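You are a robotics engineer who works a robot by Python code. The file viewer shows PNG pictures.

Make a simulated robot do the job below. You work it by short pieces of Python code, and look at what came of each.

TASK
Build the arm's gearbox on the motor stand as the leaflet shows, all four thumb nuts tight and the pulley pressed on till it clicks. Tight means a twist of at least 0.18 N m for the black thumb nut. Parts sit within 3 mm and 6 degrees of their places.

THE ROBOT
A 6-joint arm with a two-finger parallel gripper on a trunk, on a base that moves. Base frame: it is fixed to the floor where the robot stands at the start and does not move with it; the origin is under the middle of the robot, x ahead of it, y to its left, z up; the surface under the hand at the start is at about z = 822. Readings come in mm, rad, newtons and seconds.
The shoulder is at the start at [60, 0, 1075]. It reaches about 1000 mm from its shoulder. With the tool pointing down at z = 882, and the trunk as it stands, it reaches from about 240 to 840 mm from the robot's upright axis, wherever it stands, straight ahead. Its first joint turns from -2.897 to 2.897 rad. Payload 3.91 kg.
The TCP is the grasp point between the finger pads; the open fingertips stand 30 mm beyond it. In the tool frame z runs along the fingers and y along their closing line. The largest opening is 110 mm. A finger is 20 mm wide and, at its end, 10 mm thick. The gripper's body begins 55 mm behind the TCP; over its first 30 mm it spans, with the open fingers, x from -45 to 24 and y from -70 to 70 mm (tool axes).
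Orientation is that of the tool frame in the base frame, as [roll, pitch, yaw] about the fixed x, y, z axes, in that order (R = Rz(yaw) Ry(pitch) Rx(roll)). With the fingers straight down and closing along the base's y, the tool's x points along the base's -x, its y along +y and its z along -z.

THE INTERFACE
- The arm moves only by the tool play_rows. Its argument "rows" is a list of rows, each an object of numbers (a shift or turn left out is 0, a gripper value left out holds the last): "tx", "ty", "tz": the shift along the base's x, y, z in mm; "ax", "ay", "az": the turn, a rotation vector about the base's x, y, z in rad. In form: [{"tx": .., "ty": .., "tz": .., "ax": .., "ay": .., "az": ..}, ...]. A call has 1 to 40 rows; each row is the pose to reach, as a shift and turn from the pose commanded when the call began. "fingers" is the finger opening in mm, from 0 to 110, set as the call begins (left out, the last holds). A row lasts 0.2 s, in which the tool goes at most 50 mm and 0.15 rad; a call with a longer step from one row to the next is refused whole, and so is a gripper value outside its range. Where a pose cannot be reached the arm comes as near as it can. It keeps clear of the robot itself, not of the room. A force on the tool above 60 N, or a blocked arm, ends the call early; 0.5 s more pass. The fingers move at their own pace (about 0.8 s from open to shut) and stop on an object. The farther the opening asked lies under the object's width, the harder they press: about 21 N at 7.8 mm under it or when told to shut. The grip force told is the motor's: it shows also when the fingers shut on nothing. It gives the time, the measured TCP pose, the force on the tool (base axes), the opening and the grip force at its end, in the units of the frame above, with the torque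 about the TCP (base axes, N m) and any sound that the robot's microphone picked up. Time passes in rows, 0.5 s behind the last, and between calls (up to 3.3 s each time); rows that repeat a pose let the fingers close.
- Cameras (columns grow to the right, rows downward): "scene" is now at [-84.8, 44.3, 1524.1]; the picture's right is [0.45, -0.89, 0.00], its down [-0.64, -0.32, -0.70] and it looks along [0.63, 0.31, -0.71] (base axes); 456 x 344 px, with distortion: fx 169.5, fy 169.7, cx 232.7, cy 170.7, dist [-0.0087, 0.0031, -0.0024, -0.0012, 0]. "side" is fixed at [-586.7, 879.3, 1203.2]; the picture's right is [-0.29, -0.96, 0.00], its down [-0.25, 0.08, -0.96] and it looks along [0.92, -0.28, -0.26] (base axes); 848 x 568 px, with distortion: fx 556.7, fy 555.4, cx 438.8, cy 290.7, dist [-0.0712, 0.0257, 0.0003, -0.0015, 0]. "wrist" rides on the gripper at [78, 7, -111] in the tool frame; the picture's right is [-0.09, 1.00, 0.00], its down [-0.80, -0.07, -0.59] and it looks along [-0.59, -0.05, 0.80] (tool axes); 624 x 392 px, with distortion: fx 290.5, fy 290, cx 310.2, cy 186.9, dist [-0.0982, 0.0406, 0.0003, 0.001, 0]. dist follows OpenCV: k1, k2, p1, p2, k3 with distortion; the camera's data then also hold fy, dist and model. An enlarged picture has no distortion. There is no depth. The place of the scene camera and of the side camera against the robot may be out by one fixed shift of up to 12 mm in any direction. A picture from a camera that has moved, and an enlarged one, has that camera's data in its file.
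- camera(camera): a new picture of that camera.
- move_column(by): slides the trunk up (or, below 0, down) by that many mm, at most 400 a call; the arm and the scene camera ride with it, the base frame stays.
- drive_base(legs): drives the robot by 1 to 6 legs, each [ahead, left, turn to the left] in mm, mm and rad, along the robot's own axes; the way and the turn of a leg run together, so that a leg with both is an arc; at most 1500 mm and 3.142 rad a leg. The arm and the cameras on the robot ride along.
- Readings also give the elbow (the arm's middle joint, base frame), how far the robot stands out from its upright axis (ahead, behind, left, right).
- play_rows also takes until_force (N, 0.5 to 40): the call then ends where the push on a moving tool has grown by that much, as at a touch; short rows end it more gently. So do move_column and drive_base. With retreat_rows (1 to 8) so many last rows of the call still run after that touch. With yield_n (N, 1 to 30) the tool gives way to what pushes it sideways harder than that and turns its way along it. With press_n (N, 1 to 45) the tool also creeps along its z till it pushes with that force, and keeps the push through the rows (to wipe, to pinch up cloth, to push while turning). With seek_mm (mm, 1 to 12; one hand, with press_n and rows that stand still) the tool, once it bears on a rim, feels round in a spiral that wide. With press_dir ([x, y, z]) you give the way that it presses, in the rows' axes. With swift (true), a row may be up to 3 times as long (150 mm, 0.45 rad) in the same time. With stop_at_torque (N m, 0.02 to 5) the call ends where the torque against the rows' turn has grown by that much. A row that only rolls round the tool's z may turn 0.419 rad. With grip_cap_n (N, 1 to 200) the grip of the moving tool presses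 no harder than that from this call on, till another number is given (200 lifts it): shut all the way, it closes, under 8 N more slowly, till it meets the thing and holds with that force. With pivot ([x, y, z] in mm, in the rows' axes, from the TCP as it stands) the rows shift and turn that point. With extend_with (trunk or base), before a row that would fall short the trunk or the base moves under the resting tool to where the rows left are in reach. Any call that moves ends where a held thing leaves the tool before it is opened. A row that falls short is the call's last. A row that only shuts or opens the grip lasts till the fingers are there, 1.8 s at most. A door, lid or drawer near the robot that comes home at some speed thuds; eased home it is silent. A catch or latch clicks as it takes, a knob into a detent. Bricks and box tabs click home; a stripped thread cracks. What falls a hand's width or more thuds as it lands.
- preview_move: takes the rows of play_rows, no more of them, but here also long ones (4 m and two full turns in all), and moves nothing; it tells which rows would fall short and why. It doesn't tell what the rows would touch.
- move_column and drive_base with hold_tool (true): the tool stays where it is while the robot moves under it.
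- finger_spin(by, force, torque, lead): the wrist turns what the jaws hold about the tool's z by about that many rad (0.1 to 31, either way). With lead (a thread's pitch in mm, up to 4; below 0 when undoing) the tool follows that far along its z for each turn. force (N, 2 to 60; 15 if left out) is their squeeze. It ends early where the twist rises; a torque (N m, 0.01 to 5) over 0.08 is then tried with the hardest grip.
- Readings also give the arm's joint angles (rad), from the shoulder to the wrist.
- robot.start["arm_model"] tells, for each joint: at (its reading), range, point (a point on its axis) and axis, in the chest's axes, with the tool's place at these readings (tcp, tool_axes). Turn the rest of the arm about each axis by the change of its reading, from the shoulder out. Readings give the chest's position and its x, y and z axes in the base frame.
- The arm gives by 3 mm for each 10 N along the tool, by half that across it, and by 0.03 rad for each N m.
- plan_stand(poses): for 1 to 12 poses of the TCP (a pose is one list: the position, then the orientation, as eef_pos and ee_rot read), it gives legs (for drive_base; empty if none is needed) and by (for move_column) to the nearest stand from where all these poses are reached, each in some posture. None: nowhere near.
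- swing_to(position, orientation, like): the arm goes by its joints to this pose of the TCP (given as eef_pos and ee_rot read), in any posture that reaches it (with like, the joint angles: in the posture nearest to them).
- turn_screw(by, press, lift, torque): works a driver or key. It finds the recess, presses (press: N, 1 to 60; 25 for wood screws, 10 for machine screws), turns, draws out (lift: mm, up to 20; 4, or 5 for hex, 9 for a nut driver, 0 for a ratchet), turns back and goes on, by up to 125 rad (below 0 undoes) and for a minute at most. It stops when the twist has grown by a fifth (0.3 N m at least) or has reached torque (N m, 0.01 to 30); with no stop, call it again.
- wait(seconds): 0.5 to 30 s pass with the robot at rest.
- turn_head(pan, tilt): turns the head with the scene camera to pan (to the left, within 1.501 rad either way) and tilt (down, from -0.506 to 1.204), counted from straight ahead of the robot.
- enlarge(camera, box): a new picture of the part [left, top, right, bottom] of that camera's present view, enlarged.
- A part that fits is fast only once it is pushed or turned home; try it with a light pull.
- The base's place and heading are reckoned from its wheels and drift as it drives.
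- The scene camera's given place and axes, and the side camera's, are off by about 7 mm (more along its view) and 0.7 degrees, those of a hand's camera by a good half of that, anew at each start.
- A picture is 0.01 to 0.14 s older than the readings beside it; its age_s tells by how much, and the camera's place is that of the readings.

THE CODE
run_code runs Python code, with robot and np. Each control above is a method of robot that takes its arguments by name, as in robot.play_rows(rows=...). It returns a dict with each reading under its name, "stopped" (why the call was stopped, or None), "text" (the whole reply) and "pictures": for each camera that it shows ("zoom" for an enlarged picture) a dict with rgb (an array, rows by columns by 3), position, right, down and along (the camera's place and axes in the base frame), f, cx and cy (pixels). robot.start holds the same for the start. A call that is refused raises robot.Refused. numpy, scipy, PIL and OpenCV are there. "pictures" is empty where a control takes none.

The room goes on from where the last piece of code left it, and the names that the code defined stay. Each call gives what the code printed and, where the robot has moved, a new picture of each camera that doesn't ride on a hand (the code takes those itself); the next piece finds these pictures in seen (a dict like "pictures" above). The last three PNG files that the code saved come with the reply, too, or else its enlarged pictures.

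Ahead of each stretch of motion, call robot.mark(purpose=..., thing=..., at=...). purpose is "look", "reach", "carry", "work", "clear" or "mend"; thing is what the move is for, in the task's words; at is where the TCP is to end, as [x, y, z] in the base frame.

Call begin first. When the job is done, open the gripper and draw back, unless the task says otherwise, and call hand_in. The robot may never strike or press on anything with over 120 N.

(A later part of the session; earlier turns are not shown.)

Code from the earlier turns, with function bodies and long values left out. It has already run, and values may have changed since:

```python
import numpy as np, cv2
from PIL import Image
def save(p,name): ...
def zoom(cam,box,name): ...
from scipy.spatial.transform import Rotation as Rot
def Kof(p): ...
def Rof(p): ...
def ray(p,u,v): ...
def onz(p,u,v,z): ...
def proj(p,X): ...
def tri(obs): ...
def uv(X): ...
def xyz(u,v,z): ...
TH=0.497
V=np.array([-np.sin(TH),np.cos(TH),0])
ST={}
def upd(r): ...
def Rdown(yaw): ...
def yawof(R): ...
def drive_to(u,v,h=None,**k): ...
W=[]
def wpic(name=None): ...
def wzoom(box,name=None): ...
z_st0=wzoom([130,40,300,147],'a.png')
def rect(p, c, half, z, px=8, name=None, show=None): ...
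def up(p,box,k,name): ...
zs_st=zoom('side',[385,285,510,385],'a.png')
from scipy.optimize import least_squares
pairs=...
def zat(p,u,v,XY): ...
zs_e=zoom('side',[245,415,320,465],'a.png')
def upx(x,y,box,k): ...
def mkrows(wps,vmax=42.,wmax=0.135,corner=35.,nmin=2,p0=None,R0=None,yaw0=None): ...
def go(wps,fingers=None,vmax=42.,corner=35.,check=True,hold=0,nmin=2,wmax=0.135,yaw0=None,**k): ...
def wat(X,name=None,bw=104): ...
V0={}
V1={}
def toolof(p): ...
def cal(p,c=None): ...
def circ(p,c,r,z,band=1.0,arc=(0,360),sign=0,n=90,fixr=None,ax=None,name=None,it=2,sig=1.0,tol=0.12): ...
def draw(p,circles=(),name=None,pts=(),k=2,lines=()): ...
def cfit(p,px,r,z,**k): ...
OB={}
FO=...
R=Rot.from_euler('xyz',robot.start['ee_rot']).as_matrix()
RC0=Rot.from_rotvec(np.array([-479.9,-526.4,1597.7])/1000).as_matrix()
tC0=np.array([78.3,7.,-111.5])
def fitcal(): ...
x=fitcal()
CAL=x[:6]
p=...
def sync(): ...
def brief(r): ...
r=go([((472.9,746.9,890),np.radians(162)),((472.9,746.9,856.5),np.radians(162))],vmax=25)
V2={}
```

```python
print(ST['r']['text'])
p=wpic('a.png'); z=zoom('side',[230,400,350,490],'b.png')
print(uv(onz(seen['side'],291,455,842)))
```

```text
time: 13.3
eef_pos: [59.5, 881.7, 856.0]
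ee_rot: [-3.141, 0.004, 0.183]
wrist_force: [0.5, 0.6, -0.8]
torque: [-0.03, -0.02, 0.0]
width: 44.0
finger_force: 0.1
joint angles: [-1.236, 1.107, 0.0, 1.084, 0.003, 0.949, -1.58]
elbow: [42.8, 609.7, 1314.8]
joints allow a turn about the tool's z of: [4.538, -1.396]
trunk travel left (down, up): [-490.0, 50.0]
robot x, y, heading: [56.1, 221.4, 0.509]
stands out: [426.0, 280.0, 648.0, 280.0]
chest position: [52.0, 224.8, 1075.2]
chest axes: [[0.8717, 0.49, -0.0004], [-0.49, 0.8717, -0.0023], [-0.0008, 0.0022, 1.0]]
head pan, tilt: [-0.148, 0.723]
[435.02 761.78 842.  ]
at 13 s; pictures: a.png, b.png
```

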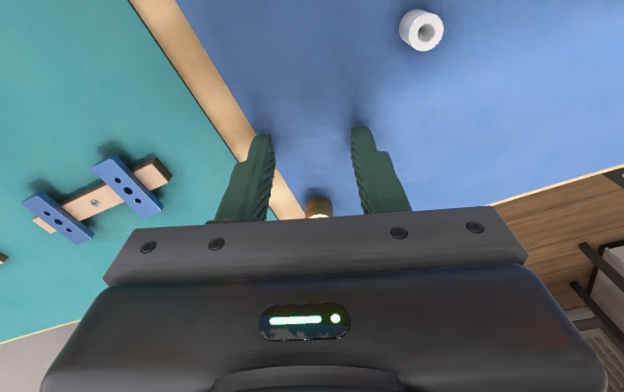

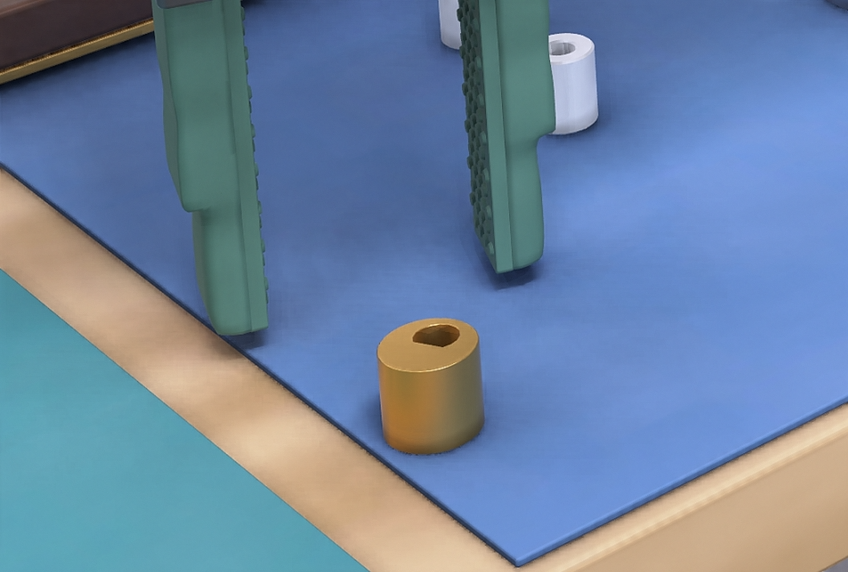

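```python
zs_e2=zoom('side',[255,435,330,485],'a.png')
q=proj(zs_e2,onz(z,428,345,842))[0]
o_old=circ(zs_e,uv(onz(zs_e,403,228,842)),9.3,842); o_new=circ(zs_e2,uv(onz(zs_e2,*q,842)),9.3,842,band=1.5); print(o_old,o_new)
print(o_new['c']-o_old['c'])
rect(zs_e2,o_new['c'],15,842,24,'b.png')
E=np.array([472.9,746.9,839.3])+o_new['c']-o_old['c']; print(E)
z2=wzoom([268,170,372,235]); draw(cal(z2),[(E,9.3)],'c.png');
```

```text
{'c': array([485.74, 746.42, 842.  ]), 'r': np.float64(9.409368619441072), 'rms': 0.09054454359136582, 'inl': 0.9888888888888889, 'px': array([401.87, 227.13])} {'c': array([436.2 , 762.16, 842.  ]), 'r': np.float64(9.413426693484768), 'rms': 0.09009710842654514, 'inl': 0.9777777777777777, 'px': array([400.63, 224.82])}
[-49.54  15.74   0.  ]
[423.36 762.64 839.3 ]
at 13 s; pictures: a.png, b.png, c.png
```

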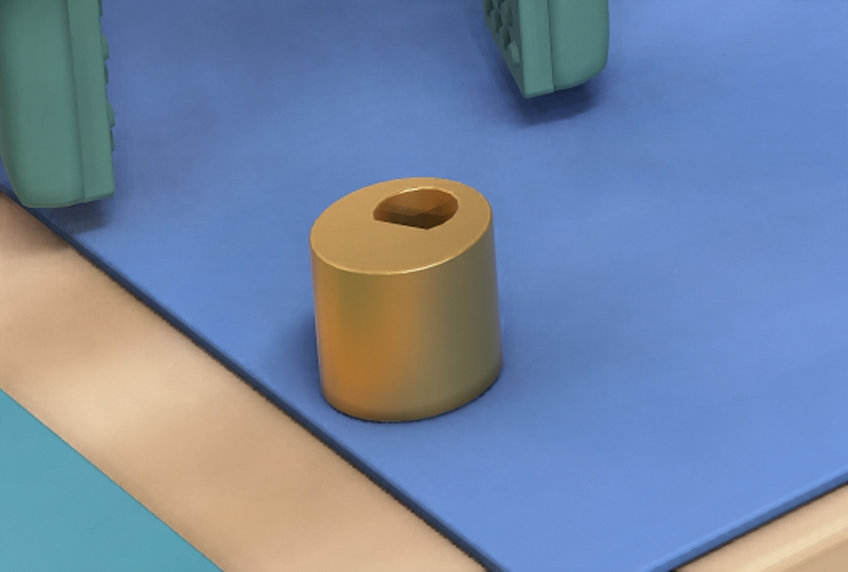

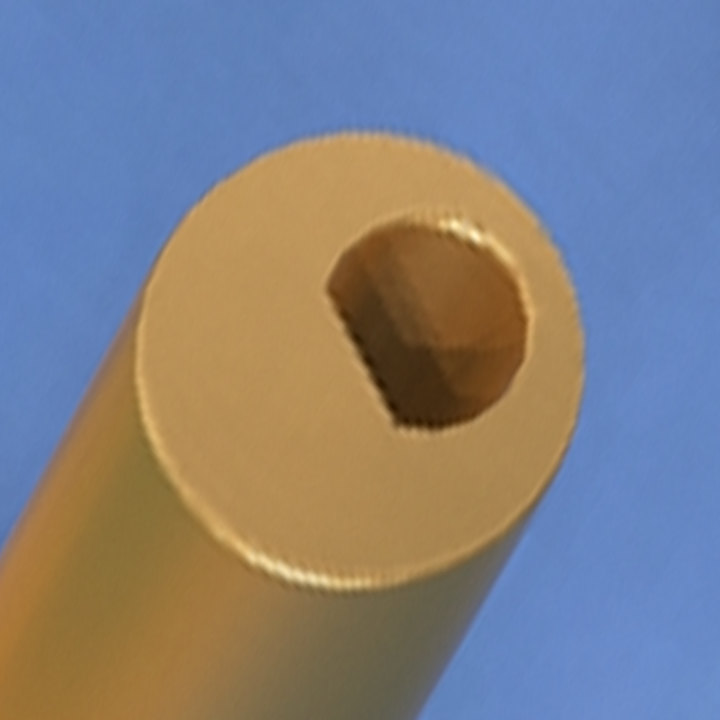

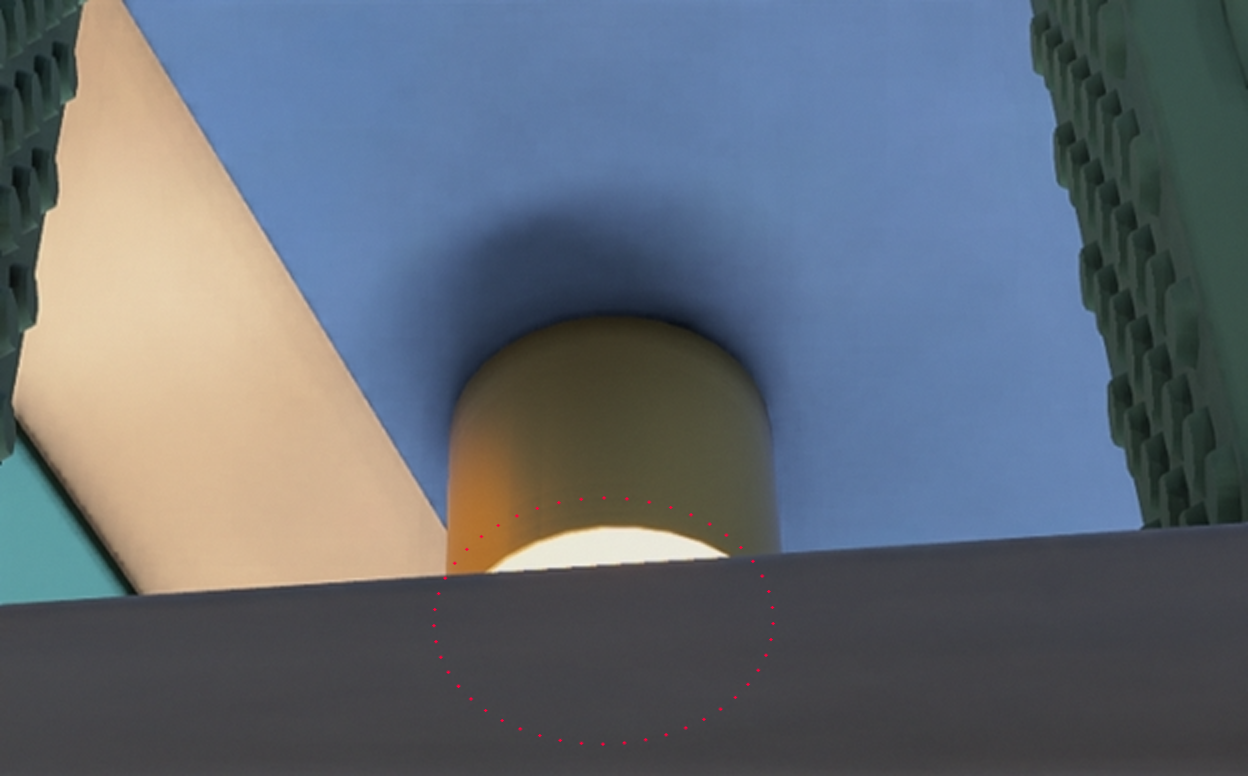

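```python
EST={'p':xyz(472.2,747.8,856.6),'R':Rot.from_rotvec(0.003*V).as_matrix()@Rdown(np.radians(162)),'n':6}
print(uv(EST['R'][:,2]))
def fuse(gain=None):
    """average the two noisy readings into the tracked pose"""
    r=ST['r']; p=robot.camera(camera='wrist')['pictures']['wrist']; t,R=toolof(p)
    mp=(t+np.array(r['eef_pos']))/2; mR=Rot.from_matrix(np.array([R,Rot.from_euler('xyz',r['ee_rot']).as_matrix()])).mean().as_matrix()
    g=max(2/(EST['n']+2),0.25) if gain is None else gain
    inn=mp-EST['p']
    if np.linalg.norm(inn)>4: g=1.
    EST['n']=2 if g==1 else EST['n']+2
    EST['p']=EST['p']+g*inn; dr=Rot.from_matrix(mR@EST['R'].T).as_rotvec(); gr=1. if np.linalg.norm(dr)>0.008 else max(g,.4)
    EST['R']=Rot.from_rotvec(gr*dr).as_matrix()@EST['R']
    ST['p']=EST['p'].copy(); ST['R']=EST['R'].copy(); ST['mp']=mp; return inn
def brief(r,gain=None):
    inn=fuse(gain)
    print('t',r['time'],'uvz',uv(ST['p']),'inn',uv(inn),'yaw',round(np.degrees(yawof(ST['R'])),2),'tilt',np.round(uv(ST['R'][:,2])[:2],4).tolist(),'F',uv(r['wrist_force']),'T',uv(r['torque']),'w',r['width'],'gf',r['finger_force'],'stop',r['stopped'])
    ex=[l for l in r['text'].split('\n') if not any(l.startswith(k) for k in ['time:','eef_pos','ee_rot','wrist_force','torque:','width','finger_force','joint angles','elbow','trunk travel','robot x','stands out','chest','head pan','joints allow'])]
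    if ex: print('   ',ex)
def play(rows,**k):
    r=robot.play_rows(rows=rows,**k); l=rows[-1]
    EST['p']=EST['p']+np.array([l.get(a,0) for a in ('tx','ty','tz')]); EST['R']=Rot.from_rotvec([l.get(a,0) for a in ('ax','ay','az')]).as_matrix()@EST['R']
    upd(r); brief(r,1. if (r['stopped'] or 'press_n' in k or 'yield_n' in k) else None); return r
def go(wps,fingers=None,vmax=42.,corner=35.,check=True,hold=0,nmin=2,wmax=0.135,yaw0=None,**k):
    rows=mkrows(wps,vmax=vmax,corner=corner,nmin=nmin,wmax=wmax,yaw0=yaw0); rows+= [rows[-1]]*hold
    assert len(rows)<=40,len(rows)
    if check:
        t=robot.preview_move(rows=rows)['text']
        if not t.startswith('every row'): print('PREVIEW:',t); raise RuntimeError('preview')
    if fingers is not None: k['fingers']=float(fingers)
    return play(rows,**k)
def cal(p,c=None):
    c=CAL if c is None else c
    if 'tp' not in p or p.get('cal'): return p
    t,R=p['tp'],p['tR']; Rc=R@Rot.from_rotvec(c[3:]).as_matrix()@RC0
    q=dict(p); q.update(position=t+R@(tC0+c[:3]),right=Rc[:,0],down=Rc[:,1],along=Rc[:,2],cal=True,T=t,TR=R); return q
def wat(X,name=None,bw=104):
    p=robot.camera(camera='wrist')['pictures']['wrist']; p['tp']=ST['p'];p['tR']=ST['R']; q=proj(cal(p),xyz(*X))[0]; bh=bw*392/624
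    l=np.clip(q[0]-bw/2,0,624-bw); t=np.clip(q[1]-bh/2,0,392-bh)
    return wzoom([l,t,l+bw,t+bh],name)
for p in list(V0.values()): p['tp']=xyz(466.97,539.96,1198.3)
for k in ['ecc','w','fL','fR']: V1[k]['tp']=xyz(469.28,743.2,934.6)
ST['p']=EST['p'].copy(); ST['R']=EST['R'].copy()
V2['w']=wat((510,677,838)); V2['e2']=wat((423,762,830))
robot.mark(purpose='reach',thing='eccentric (brass cam)',at=xyz(423,762.5,856).tolist())
Y=np.radians(206)
r=go([((455,753,880),np.radians(174)),((423,762.5,880),Y),((423,762.5,856),Y)],vmax=25,corner=14)
V3={}; V3['ecc']=wat((423,762.5,835),'a.png'); V3['side']=zoom('side',[230,400,350,490],'b.png')
```

```text
[-0. -0. -1.]
t 15.5 uvz [423.26 762.35 855.91] inn [ 1.02 -0.59 -0.35] yaw -154.03 tilt [0.0021, -0.0013] F [-1.01  0.44  0.4 ] T [-0.01  0.02  0.02] w 44.0 gf 0.1 stop None
at 15 s; pictures: scene, side, a.png, b.png
```

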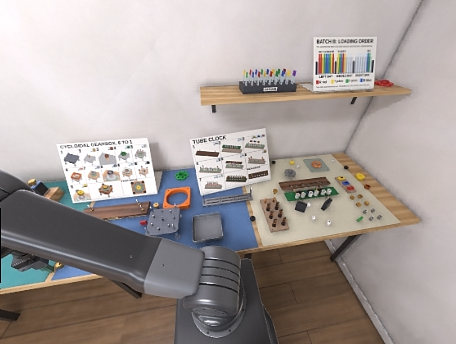

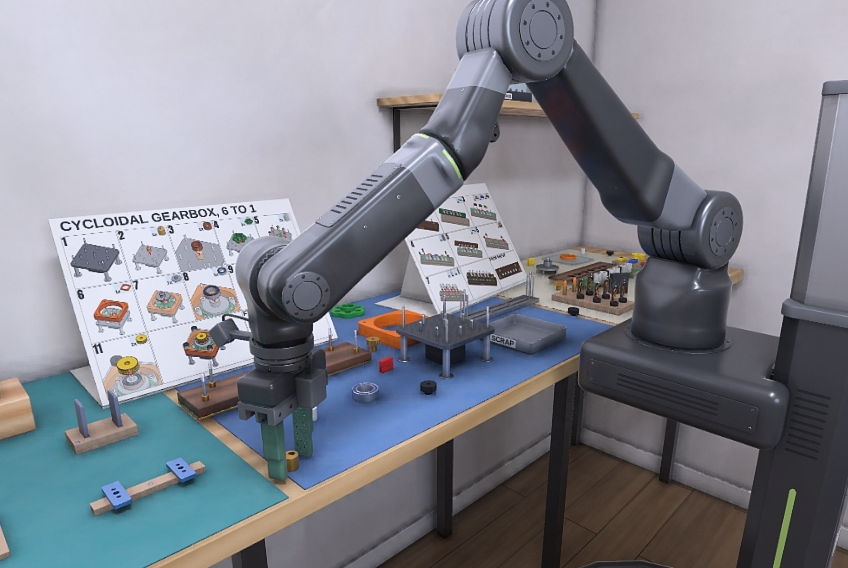

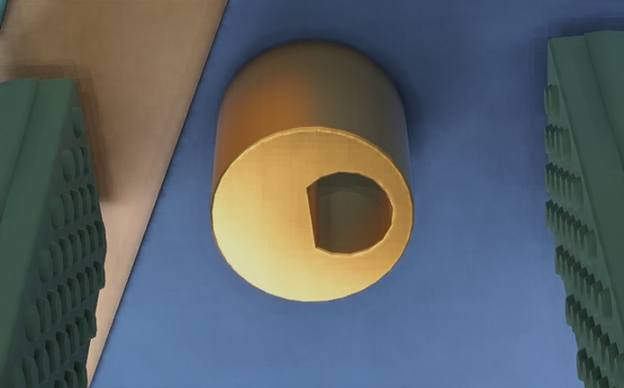

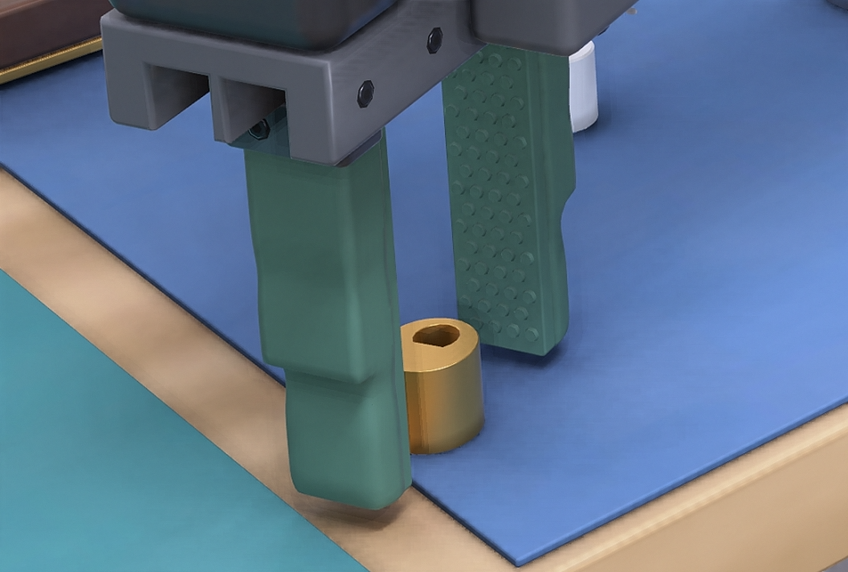

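```python
def yawof(R): 
    a=np.arctan2(-R[1,0],-R[0,0])-TH; lo=np.radians(-140); return (a-lo)%(2*np.pi)+lo
def intool(p):
    q=dict(p); q.pop('cal',None); q['tp']=np.zeros(3); q['tR']=Rdown(0); return cal(q)
pt=intool(V3['ecc'])
for zz in (-14,-15,-16,-17,-18): cfit(pt,(312,214),9.3,zz)
for zz in (-32,-34,-36): o=circ(pt,(0,0),9.3,zz,band=2,arc=(110,250)); print(o)
# side view: fingertip corners against the eccentric
zs=V3['side']
def tool2b(x): return ST['p']+ST['R']@np.array(x,float)
for x in [(-9.7,22.6,30),(9.7,22.6,30),(-9.7,-22.6,30),(9.7,-22.6,30)]: print(x,proj(zs,tool2b(x)))
print(proj(zs,xyz(423.36,762.64,839.3)),proj(zs,xyz(*o_new['c'])))
```

```text
{'c': array([ -1.68,  -0.39, -14.  ]), 'r': np.float64(9.13), 'rms': np.float64(0.07), 'inl': np.float64(1.0), 'px': array([311.69, 217.31])}
{'c': array([ -1.08,  -0.45, -15.  ]), 'r': np.float64(9.2), 'rms': np.float64(0.07), 'inl': np.float64(1.0), 'px': array([311.68, 217.3 ])}
{'c': array([ -0.48,  -0.51, -16.  ]), 'r': np.float64(9.27), 'rms': np.float64(0.07), 'inl': np.float64(1.0), 'px': array([311.68, 217.29])}
{'c': array([  0.12,  -0.57, -17.  ]), 'r': np.float64(9.34), 'rms': np.float64(0.07), 'inl': np.float64(1.0), 'px': array([311.68, 217.31])}
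{'c': array([  0.73,  -0.62, -18.  ]), 'r': np.float64(9.41), 'rms': np.float64(0.07), 'inl': np.float64(1.0), 'px': array([311.68, 217.32])}
{'c': array([ -1.39,  -0.49, -32.  ]), 'r': np.float64(9.251578607417775), 'rms': 0.039408654555076444, 'inl': 0.9142857142857143, 'px': array([311.56, 126.01])}
{'c': array([ -0.33,  -0.6 , -34.  ]), 'r': np.float64(9.370806720902761), 'rms': 0.06601689623236705, 'inl': 0.9428571428571428, 'px': array([311.54, 125.97])}
{'c': array([  0.74,  -0.7 , -36.  ]), 'r': np.float64(9.502851137862564), 'rms': 0.05781811206136246, 'inl': 0.9428571428571428, 'px': array([311.62, 126.05])}
(-9.7, 22.6, 30) [[576.12 390.82]]
(9.7, 22.6, 30) [[489.64 373.08]]
(-9.7, -22.6, 30) [[446.97 523.2 ]]
(9.7, -22.6, 30) [[356.05 503.07]]
[[462.65 383.9 ]] [[427.8  344.07]]
at 15 s; pictures: none, as the robot has not moved
```

```python
def grip(w=0,**k): return play([dict(tx=0.)],fingers=float(w),**k)
SH=uv(onz(cal(z_st0),311,248,909)); print(SH)
r=grip(0)
V3['g']=wat(uv(ST['p'])+[0,0,-22],'a.png'); cfit(intool(V3['g']),(312,214),9.3,-16.1)
robot.mark(purpose='carry',thing='eccentric (brass cam)',at=xyz(SH[0],SH[1]-3,916).tolist())
r=go([((423,762.5,930),np.radians(195)),((500,520,990),np.radians(40)),((SH[0],SH[1]-3,978),0)],corner=50)
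p=wpic('b.png')
```

```text
[532.94 386.75 909.  ]
t 16.4 uvz [423.26 762.23 855.82] inn [ 0.02 -0.49 -0.36] yaw 205.95 tilt [0.0038, -0.0006] F [ 0.4 -0.1  0.1] T [ 0.01 -0.02 -0.02] w 18.0 gf 21.1 stop None
    ['mean force: [0.1, 0.15, -0.04]']
{'c': array([ -0.57,  -0.04, -16.1 ]), 'r': np.float64(9.28), 'rms': np.float64(0.15), 'inl': np.float64(0.96), 'px': array([310.67, 221.64])}
PREVIEW: would fall short: row 25, 26, 27, 28, 29 (row 25: joint 6 at its end (1 is at the shoulder); short by 12.0 mm and 2.705 rad; another posture of the arm reaches the last pose; with extend_with the robot looks for a place from which the rows are in reach)
Traceback (most recent call last):
  File "code28", line 7, in <module>
    r=go([((423,762.5,930),np.radians(195)),((500,520,990),np.radians(40)),((SH[0],SH[1]-3,978),0)],corner=50)
  File "code26", line 29, in go
    if not t.startswith('every row'): print('PREVIEW:',t); raise RuntimeError('preview')
                                                           ^^^^^^^^^^^^^^^^^^^^^^^^^^^^^
RuntimeError: preview
at 16 s; pictures: scene, side, a.png
```

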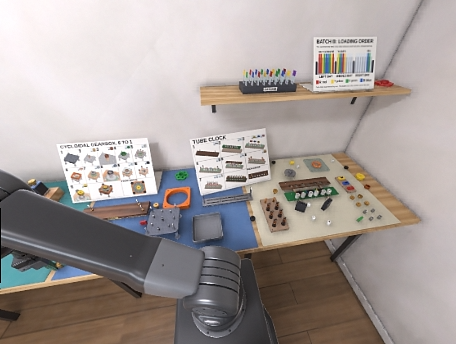

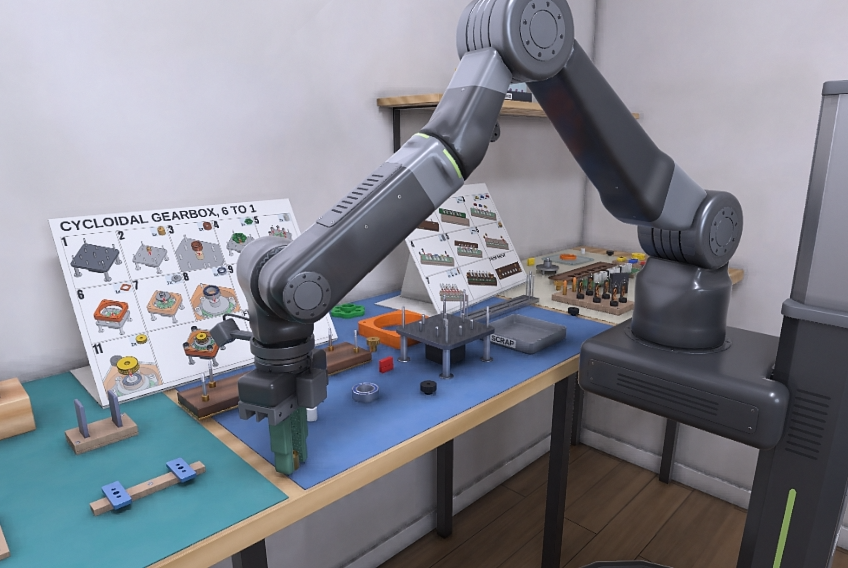

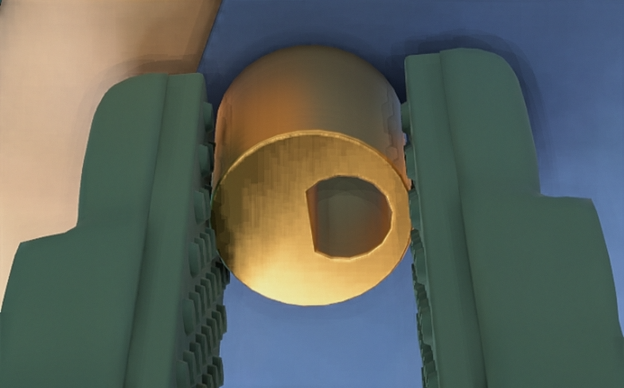

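```python
_mk=mkrows
def mkrows(*a,**k):
    rows=_mk(*a,**k); prev=np.zeros(3)
    for r in rows:
        v=np.array([r['ax'],r['ay'],r['az']]); n=np.linalg.norm(v)
        if n>1e-6:
            alt=v-2*np.pi*v/n
            if np.linalg.norm(alt-prev)<np.linalg.norm(v-prev): v=alt
        r['ax'],r['ay'],r['az']=[round(float(t),5) for t in v]; prev=v
    return rows
r=go([((423,762.5,930),np.radians(195)),((500,520,990),np.radians(40)),((SH[0],SH[1]-3,978),0)],corner=50)
p=wpic('b.png')
```

```text
t 22.7 uvz [532.9  383.93 978.12] inn [-0.17  0.73  0.49] yaw -0.05 tilt [-0.0003, -0.0011] F [ 0.06  0.31 -1.2 ] T [0. 0. 0.] w 17.9 gf 20.7 stop None
at 23 s; pictures: scene, side, b.png
```

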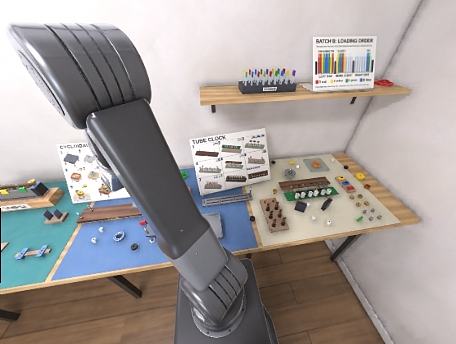

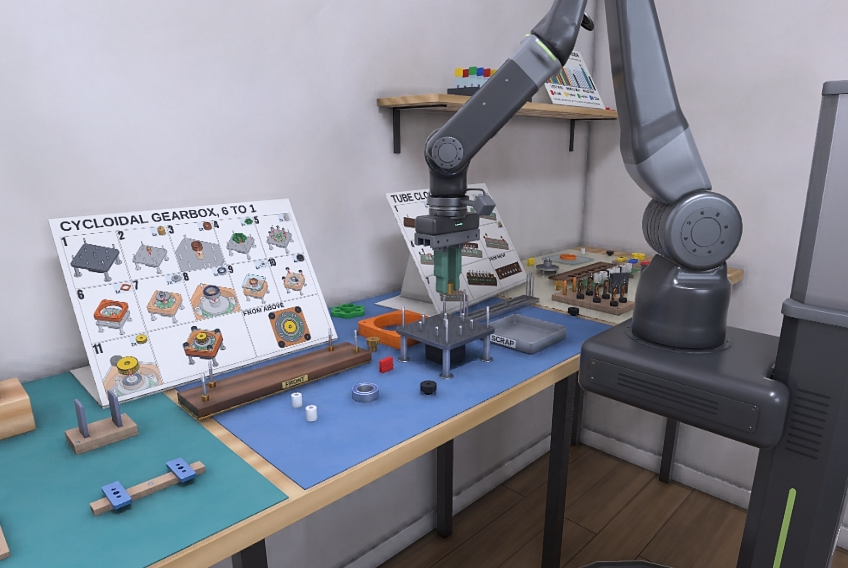

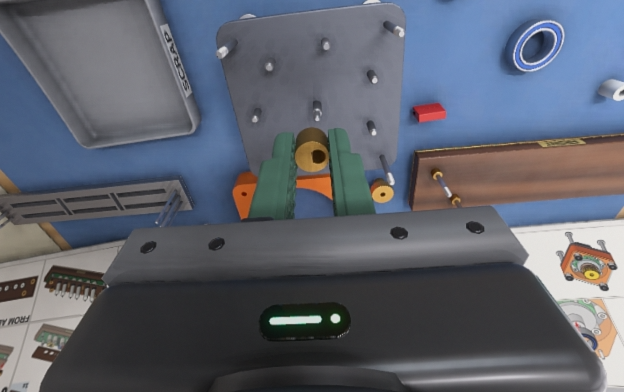

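```python
V4={}
V4['sh']=wzoom([264,85,368,150]); V4['e']=wzoom([262,120,366,185]); V4['a']=wzoom([205,30,309,95]); V4['b']=wzoom([310,10,414,75]); V4['c']=wzoom([315,62,419,127]); V4['d']=wzoom([215,80,319,145]); V4['f']=wzoom([325,120,429,185])
def mosaic(ps,name,cols=2):
    ims=[np.asarray(p['rgb'] if isinstance(p,dict) else p).astype(np.uint8) for p in ps]
    h=max(i.shape[0] for i in ims); w=max(i.shape[1] for i in ims)
    ims=[np.pad(i,((0,h-i.shape[0]),(0,w-i.shape[1]),(0,0))) for i in ims]
    while len(ims)%cols: ims.append(np.zeros_like(ims[0]))
    Image.fromarray(np.vstack([np.hstack(ims[i:i+cols]) for i in range(0,len(ims),cols)])).save(name)
mosaic([V4[k] for k in ['a','b','d','c','e','f']],'a.png')
up(V4['sh'],(250,70,390,250),6,'b.png')
V4['side']=zoom('side',[385,265,510,365],'c.png')
```

```text
at 23 s; pictures: a.png, b.png, c.png
```

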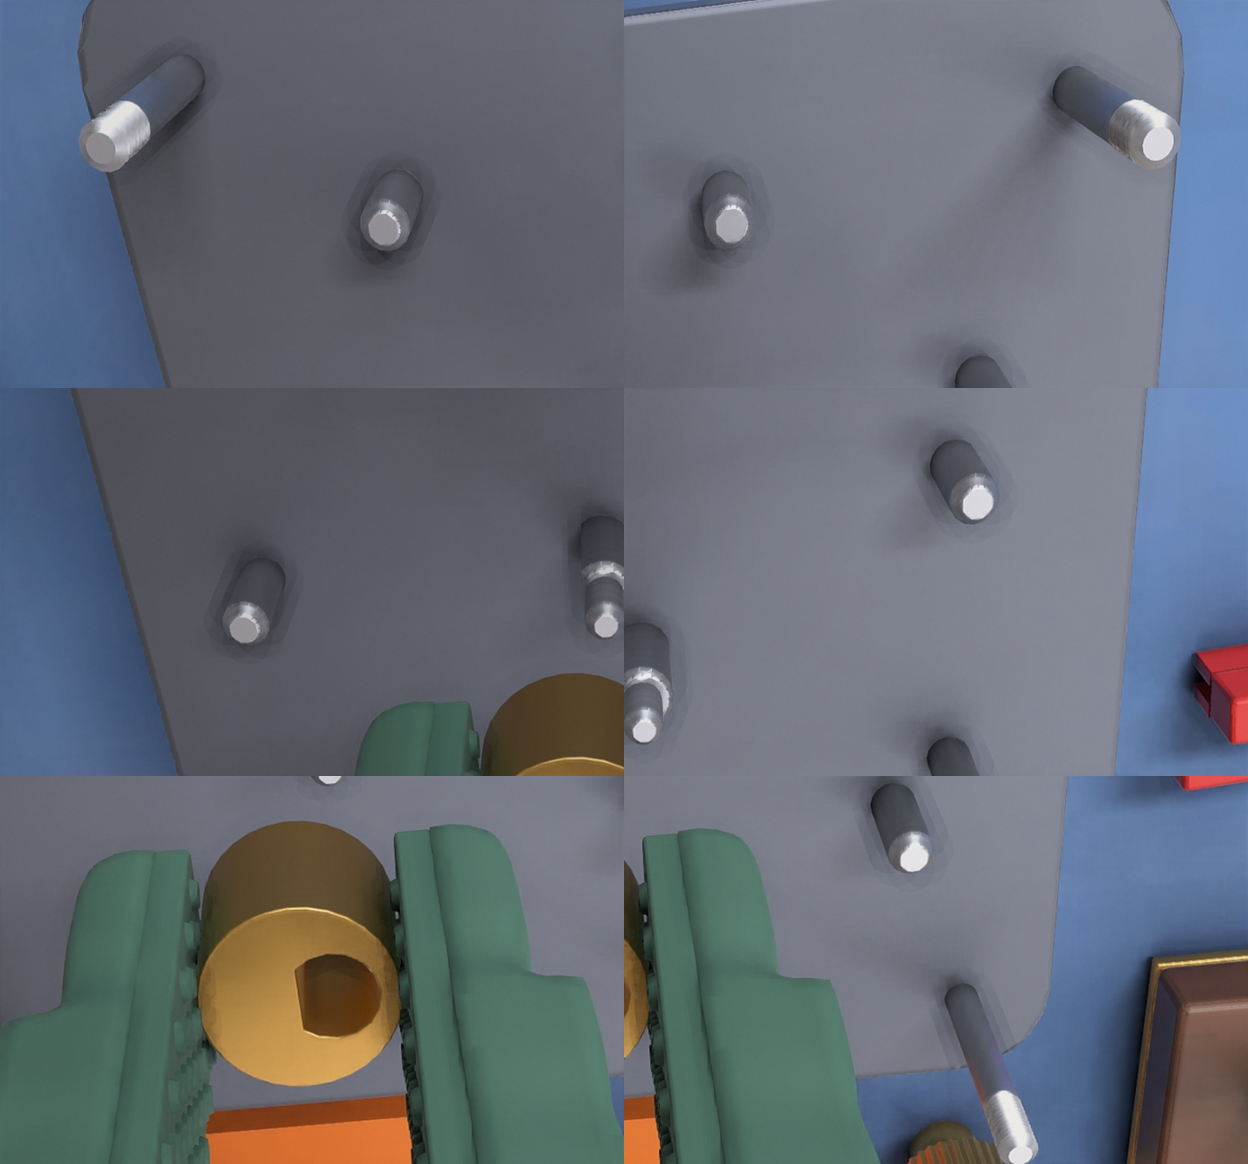

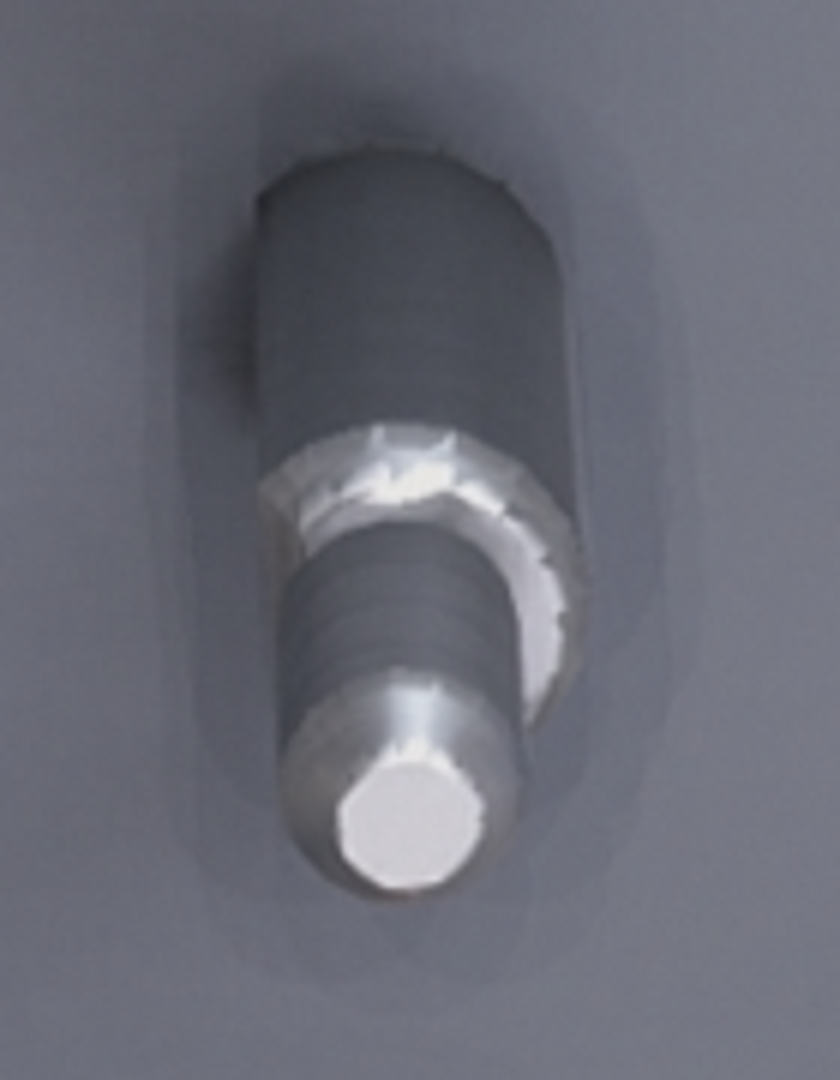

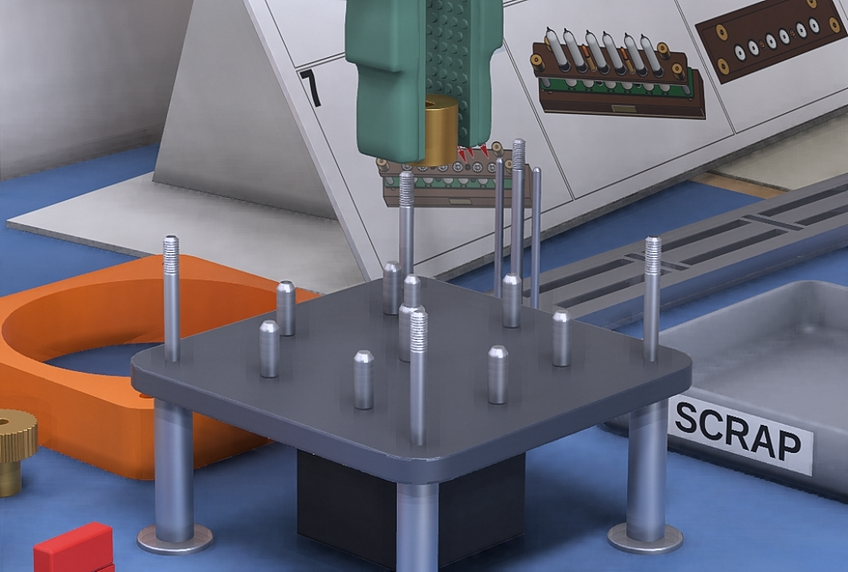

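```python
G=dict(hs=52.,rp=45.5,zs=39.,zp=17.,zsh=27.)
def model(c,psi,G=G):
    M={}
    for k,a in dict(sFR=-135,sFL=135,sBL=45,sBR=-45).items():
        a=np.radians(a)+psi; M[k]=np.array([c[0]+G['hs']*2**.5*np.cos(a),c[1]+G['hs']*2**.5*np.sin(a),c[2]+G['zs']])
    for i in range(7):
        a=np.radians(-90-(i+1)*360/7)+psi; M['p%d'%i]=np.array([c[0]+G['rp']*np.cos(a),c[1]+G['rp']*np.sin(a),c[2]+G['zp']])
    M['sh']=np.array([c[0],c[1],c[2]+G['zsh']]); return M
def top(p,px,z,r=1.7):
    q=cal(p); o=circ(q,uv(onz(q,*px,z)),r,z,band=.6,sign=-1,n=40,sig=.8); return o
man={'V4':[('a','sFR',(101,148)),('a','p0',(385,228)),('b','p1',(108,226)),('b','sFL',(534,144)),('d','p6',(244,240)),('d','sh',(606,237)),('c','p2',(353,113)),('f','p3',(290,81)),('f','sBL',(396,377)),('sh','sh',(318,207))],
 'V0':[('stA','sFR',(90,173)),('stA','p0',(239,203)),('stA','p1',(376,154)),('stA','sFL',(511,134)),('stA','p2',(520,240)),('stA','p6',(222,342)),('stA','sh',(378,342)),('stB','p3',(440,123)),('stB','p4',(351,219)),('stB','p5',(202,201)),('stB','sBR',(110,298)),('stB','sBL',(491,269))]}
SO=[]
for vn,Vd in (('V4',V4),('V0',V0)):
    for pk,k,px in man[vn]:
        z={'s':921,'p':899}[k[0]] if k!='sh' else 909
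        o=top(Vd[pk],px,z); ok=o['inl']>.6 and np.linalg.norm(o['px']-px)<3
        print(vn,k,o['c'],round(o['r'],2),round(o['inl'],2),o['px']-px); SO.append((vn,Vd[pk],k,o['px'] if ok else np.array(px,float)))
```

```text
V4 sFR [482.83 334.87 921.  ] 1.58 0.78 [ 0.6  -0.92]
V4 p0 [498.35 358.3  899.  ] 1.89 1.0 [-0.92 -0.03]
V4 p1 [489.03 396.87 899.  ] 1.85 1.0 [-0.5  -1.67]
V4 sFL [481.48 438.27 921.  ] 1.48 0.88 [-0.31 -0.8 ]
V4 p6 [534.32 341.57 899.  ] 1.89 1.0 [0.23 0.52]
V4 sh [533.67 387.26 909.  ] 1.41 1.0 [-0.22  0.49]
V4 p2 [513.33 428.14 899.  ] 1.8 0.95 [0.37 1.95]
V4 p3 [552.96 428.66 899.  ] 1.81 0.93 [-0.07  1.18]
V4 sBL [584.8 439.6 921. ] 1.47 0.7 [0.04 1.93]
V4 sh [533.7  387.27 909.  ] 1.42 0.97 [-0.31 -0.84]
V0 sFR [481.71 332.83 921.  ] 2.05 0.65 [0.61 1.04]
V0 p0 [497.14 355.94 899.  ] 1.95 0.93 [-1.7   0.59]
V0 p1 [487.86 394.78 899.  ] 1.94 0.95 [-1.68  0.45]
V0 sFL [480.43 436.32 921.  ] 1.52 0.6 [-1.16  0.43]
V0 p2 [512.36 426.25 899.  ] 1.91 1.0 [-1.1   1.98]
V0 p6 [533.28 338.92 899.  ] 1.96 0.93 [-0.85  1.47]
V0 sh [532.45 385.69 909.  ] 2.18 0.7 [ 0.07 -0.16]
V0 p3 [552.22 426.63 899.  ] 1.87 0.95 [-0.57  2.14]
V0 p4 [577.4  395.67 899.  ] 1.92 0.95 [-2.33  0.94]
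V0 p5 [568.93 356.7  899.  ] 1.93 0.93 [-1.03  0.35]
V0 sBR [584.82 333.43 921.  ] 2.14 0.65 [-0.8  -0.77]
V0 sBL [584.35 437.96 921.  ] 1.94 0.65 [0.66 0.72]
at 23 s; pictures: none, as the robot has not moved
```

```python
SIDE=[(zs_st,k,np.array(b,float)) for k,(a,b) in pairs.items()]
def shift(p,d):
    q=dict(p); R=Rot.from_rotvec(d[3:]).as_matrix()@Rof(p); q.update(position=np.array(p['position'])+d[:3],right=R[:,0],down=R[:,1],along=R[:,2]); return q
def withpose(p,d):
    q=dict(p); q['tp']=p['tp']+d[:3]; q['tR']=Rot.from_rotvec(d[3:]).as_matrix()@p['tR']; return q
o=cfit(V2['w'],(312,196),3.3,838,band=2.5); OB['w2']=[('V0',V0['w'],OB['w2'][0][1]),('V1',V1['w'],OB['w2'][1][1])]
o=circ(cal(V2['w']),(510,677),3.3,838,band=1.5,name='a.png'); print(o); OB['w2'].append(('V2',V2['w'],o['px']))
OB['ecc']=[('V0',V0['ecc'],OB['ecc'][0][1]),('V1',V1['ecc'],OB['ecc'][1][1])]
views=['V0','V1','V2','V4']
def unpack(x):
    return x[:6],x[6:9],x[9:12],x[12],dict(zip(['hs','rp','zs','zp','zsh'],x[13:18])),x[18:24],x[24:30].reshape(2,3),dict(zip(views,x[30:].reshape(-1,6)))
def f(x):
    c,(xa,yo,zt),C,psi,g,ds,PT,dv=unpack(x)
    res=list(c[:3]/4)+list(c[3:]/0.005)+[(xa-9.7)/.3,(yo-.7)/.4,(zt-29.9)/.3]+list(ds[:3]/10)+list(ds[3:]/0.012)+[(g['zp']-17)/.3]
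    for d in dv.values(): res+=list(d[:3]/0.6)+list(d[3:]/0.0015)
    for p,px,sx,sy in FO:
        q=cal(p,c); X=q['T']+q['TR']@np.array([sx*xa,sy*(p['w']/2+yo),zt]); res+=list((proj(q,X)[0]-px)/(1.5 if sx>0 else 4))
    M=model(C,psi,g)
    for vn,p,k,px in SO: res+=list((proj(cal(withpose(p,dv[vn]),c),xyz(*M[k]))[0]-px)/0.7)
    for p,k,px in SIDE: res+=list((proj(shift(p,ds),xyz(*M[k]))[0]-px)/0.8)
    for i,k in enumerate(['ecc','w2']):
        for vn,p,px in OB[k]: res+=list((proj(cal(withpose(p,dv[vn]),c),xyz(*PT[i]))[0]-px)/0.7)
    return np.array(res)
x0=np.r_[CAL,9.7,.65,29.9,533,387,882,0.012,52,45.5,39,17,27,np.zeros(6),473,747,840,510,677,838,np.zeros(24)]
s=least_squares(f,x0,x_scale='jac',loss='soft_l1'); c,fg,C,psi,g,ds,PT,dv=unpack(s.x); sdv=np.sqrt(np.diag(np.linalg.inv(s.jac.T@s.jac)))
print('cal',c[:3],c[3:]*1e3,fg); print('C',C,np.degrees(psi),{k:round(v,2) for k,v in g.items()}); print('side',uv(ds[:3]),ds[3:]*1e3); print(PT); print({k:(uv(d[:3]),uv(d[3:])*1e3) for k,d in dv.items()}); print(np.sqrt(np.mean(s.fun**2)),np.abs(s.fun).max()); print(sdv[:18]*np.r_[1,1,1,1e3,1e3,1e3,np.ones(12)])
```

```text
{'c': array([509.84, 677.81, 838.  ]), 'r': np.float64(3.82), 'rms': np.float64(0.12), 'inl': np.float64(0.8), 'px': array([294.57, 201.27])}
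{'c': array([509.83, 678.  , 838.  ]), 'r': np.float64(3.724846533965937), 'rms': 0.10267141501087307, 'inl': 0.6777777777777778, 'px': array([292.19, 202.45])}
cal [ 3.27 -0.38 -7.2 ] [ 1.32 -8.36  1.8 ] [ 9.72  0.7  29.91]
C [533.68 386.99 881.97] 0.7193475958720174 {'hs': np.float64(51.81), 'rp': np.float64(45.86), 'zs': np.float64(39.15), 'zp': np.float64(17.0), 'zsh': np.float64(26.73)}
side [-12.88  -2.79  -8.37] [-7.21 -5.11  8.09]
[[472.37 747.85 839.88]
 [510.22 678.2  839.49]]
{'V0': (array([ 0.37,  0.19, -0.17]), array([ 1.02, -0.48,  1.39])), 'V1': (array([ 0.06,  0.28, -0.12]), array([ 0.18, -0.01,  0.09])), 'V2': (array([-0.18, -0.15,  0.09]), array([-0.05, -0.  , -0.11])), 'V4': (array([-0.2 , -0.33,  0.22]), array([-1.04, -0.05, -1.71]))}
0.6708824509760972 2.3446778798514907
[0.47 0.38 0.61 1.86 2.01 1.71 0.15 0.15 0.3  0.7  0.61 1.41 0.   0.21 0.18 0.34 0.3  0.35]
at 23 s; pictures: a.png
```

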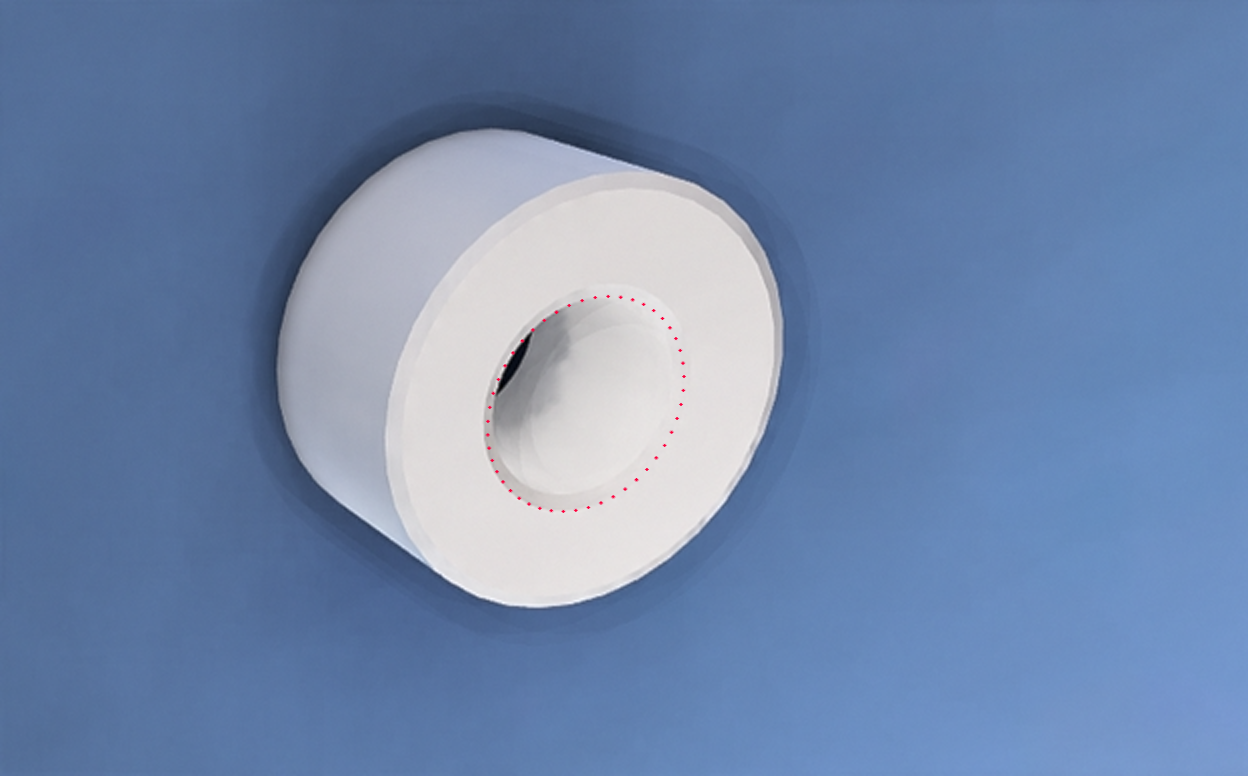

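```python
s=least_squares(lambda x:np.r_[f(x),(x[13]-52)/.02,(x[14]-46)/.02],s.x,x_scale='jac',loss='soft_l1'); c,fg,C,psi,g,ds,PT,dv=unpack(s.x)
print('cal',c[:3],c[3:]*1e3,fg); print('C',C,np.degrees(psi),{k:round(v,2) for k,v in g.items()}); print(PT); print({k:(uv(d[:3]),uv(d[3:])*1e3) for k,d in dv.items()})
CAL=c.copy(); G.update({k:float(v) for k,v in g.items()}); G['hs']=52.;G['rp']=46.; DS=ds.copy()
STAND={'c':C.copy(),'psi':psi}
def solve_stand(obs,zprior=1.5):
    def ff(x):
        M=model(x[:3],x[3]); return np.r_[np.concatenate([(proj(cal(p),xyz(*M[k]))[0]-px) for p,k,px in obs]),(x[2]-STAND['c'][2])/zprior]
    s=least_squares(ff,np.r_[STAND['c'],STAND['psi']],loss='cauchy',f_scale=1.0,x_scale=[1,1,1,.02])
    e=np.linalg.norm(s.fun[:-1].reshape(-1,2),axis=1)
    print('stand',s.x[:3],'psi',round(np.degrees(s.x[3]),2),{o[1]:round(float(t),1) for o,t in zip(obs,e)}); STAND['c']=s.x[:3]; STAND['psi']=s.x[3]; return s.x
solve_stand([(p,k,px) for vn,p,k,px in SO if vn=='V4'])
pt=intool(V4['e']); o=cfit(pt,(299,221),9.3,-16.1); ob=circ(pt,(0,0),9.3,-34.1,band=2,arc=(120,240),fixr=9.3); print(ob)
oh=circ(pt,o['c'][:2]+[0,3],4.3,-16.1,band=.7,arc=(-30,210)); print(oh)
rect(pt,o['c'],12,-16.1,30,'a.png'); rect(cal(V4['sh']),STAND['c'],8,STAND['c'][2]+15.5,45,'b.png');
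```

```text
cal [ 3.33 -0.3  -7.16] [ 1.73 -8.74  1.98] [ 9.72  0.7  29.91]
C [534.04 386.65 881.1 ] 0.7115003164738881 {'hs': np.float64(52.0), 'rp': np.float64(46.0), 'zs': np.float64(39.21), 'zp': np.float64(17.0), 'zsh': np.float64(26.77)}
[[472.42 747.89 840.01]
 [510.24 678.26 839.62]]
{'V0': (array([ 0.26,  0.4 , -0.03]), array([ 1.  , -0.47,  1.36])), 'V1': (array([ 0.09,  0.3 , -0.08]), array([ 0.18, -0.03,  0.1 ])), 'V2': (array([-0.19, -0.12,  0.08]), array([-0.05,  0.  , -0.11])), 'V4': (array([-0.15, -0.63,  0.05]), array([-1.11, -0.07, -1.74]))}
stand [534.18 387.37 881.05] psi 0.81 {'sFR': 0.3, 'p0': 0.6, 'p1': 0.4, 'sFL': 0.7, 'p6': 0.8, 'sh': 0.5, 'p2': 0.4, 'p3': 0.3, 'sBL': 0.8}
{'c': array([ -0.67,  -0.04, -16.1 ]), 'r': np.float64(9.38), 'rms': np.float64(0.1), 'inl': np.float64(0.97), 'px': array([299.45, 223.65])}
{'c': array([ -0.58,  -0.18, -34.1 ]), 'r': 9.3, 'rms': 0.040697007636049366, 'inl': 1.0, 'px': array([297.65, 130.57])}
{'c': array([ -0.76,   3.  , -16.1 ]), 'r': np.float64(4.374677631929048), 'rms': 0.07849839248305623, 'inl': 1.0, 'px': array([332.67, 220.16])}
at 23 s; pictures: a.png, b.png
```

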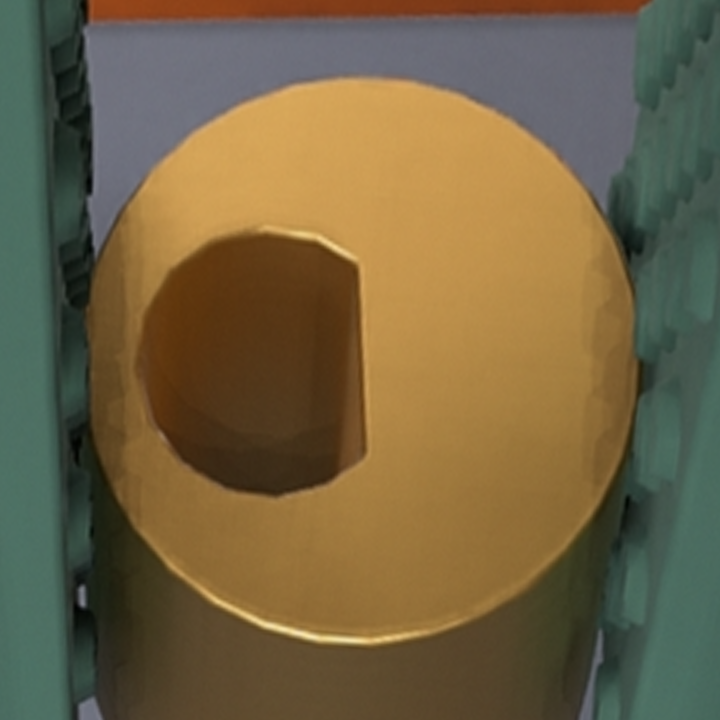

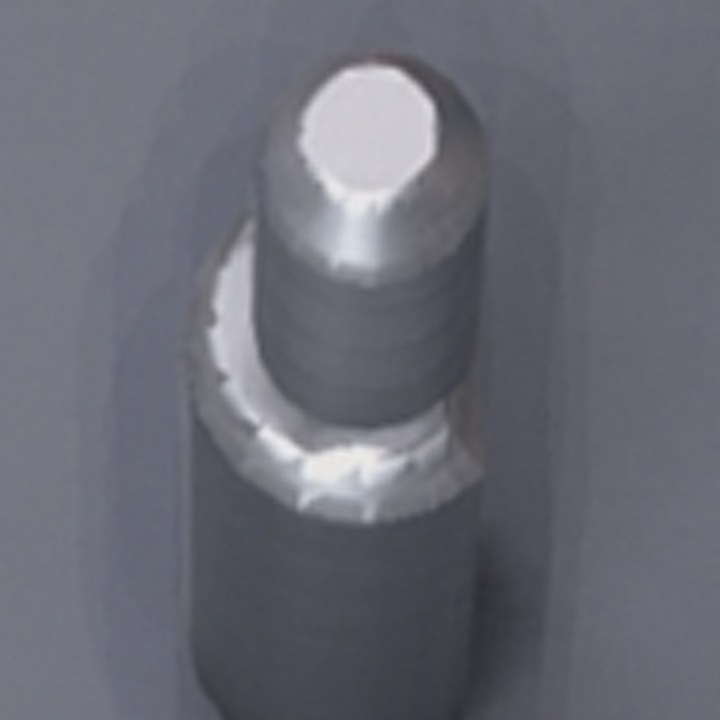

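```python
T=STAND['c'][:2]-np.array([-0.72,2.9]); Y=np.radians(-1.2)
r=go([((*T,960),Y),((*T,938),Y)],vmax=20)
r=go([((*T,913.5),Y)],vmax=4,until_force=8)
z=zoom('side',[400,285,490,355],'a.png'); p=wat((*T,895),'b.png')
```

```text
t 24.1 uvz [534.82 384.42 938.01] inn [-0.35 -0.2   0.04] yaw -1.1 tilt [-0.0008, -0.0022] F [-1.5   0.59 -1.2 ] T [ 0.   -0.01  0.03] w 17.9 gf 20.9 stop None
t 26.6 uvz [535.11 383.74 915.47] inn [ 0.21 -0.73  1.97] yaw -0.94 tilt [-0.0, 0.0022] F [ 2.09 -0.34 -1.4 ] T [-0.   -0.02  0.  ] w 17.9 gf 21.2 stop stopped in row 9: the force on the tool changed by as much as was asked; the commanded pose now lies on the row's line, as far along as the tool got
    ["stopped in row 9: the force on the tool changed by as much as was asked; the commanded pose now lies on the row's line, as far along as the tool got"]
at 27 s; pictures: scene, side, a.png, b.png
```

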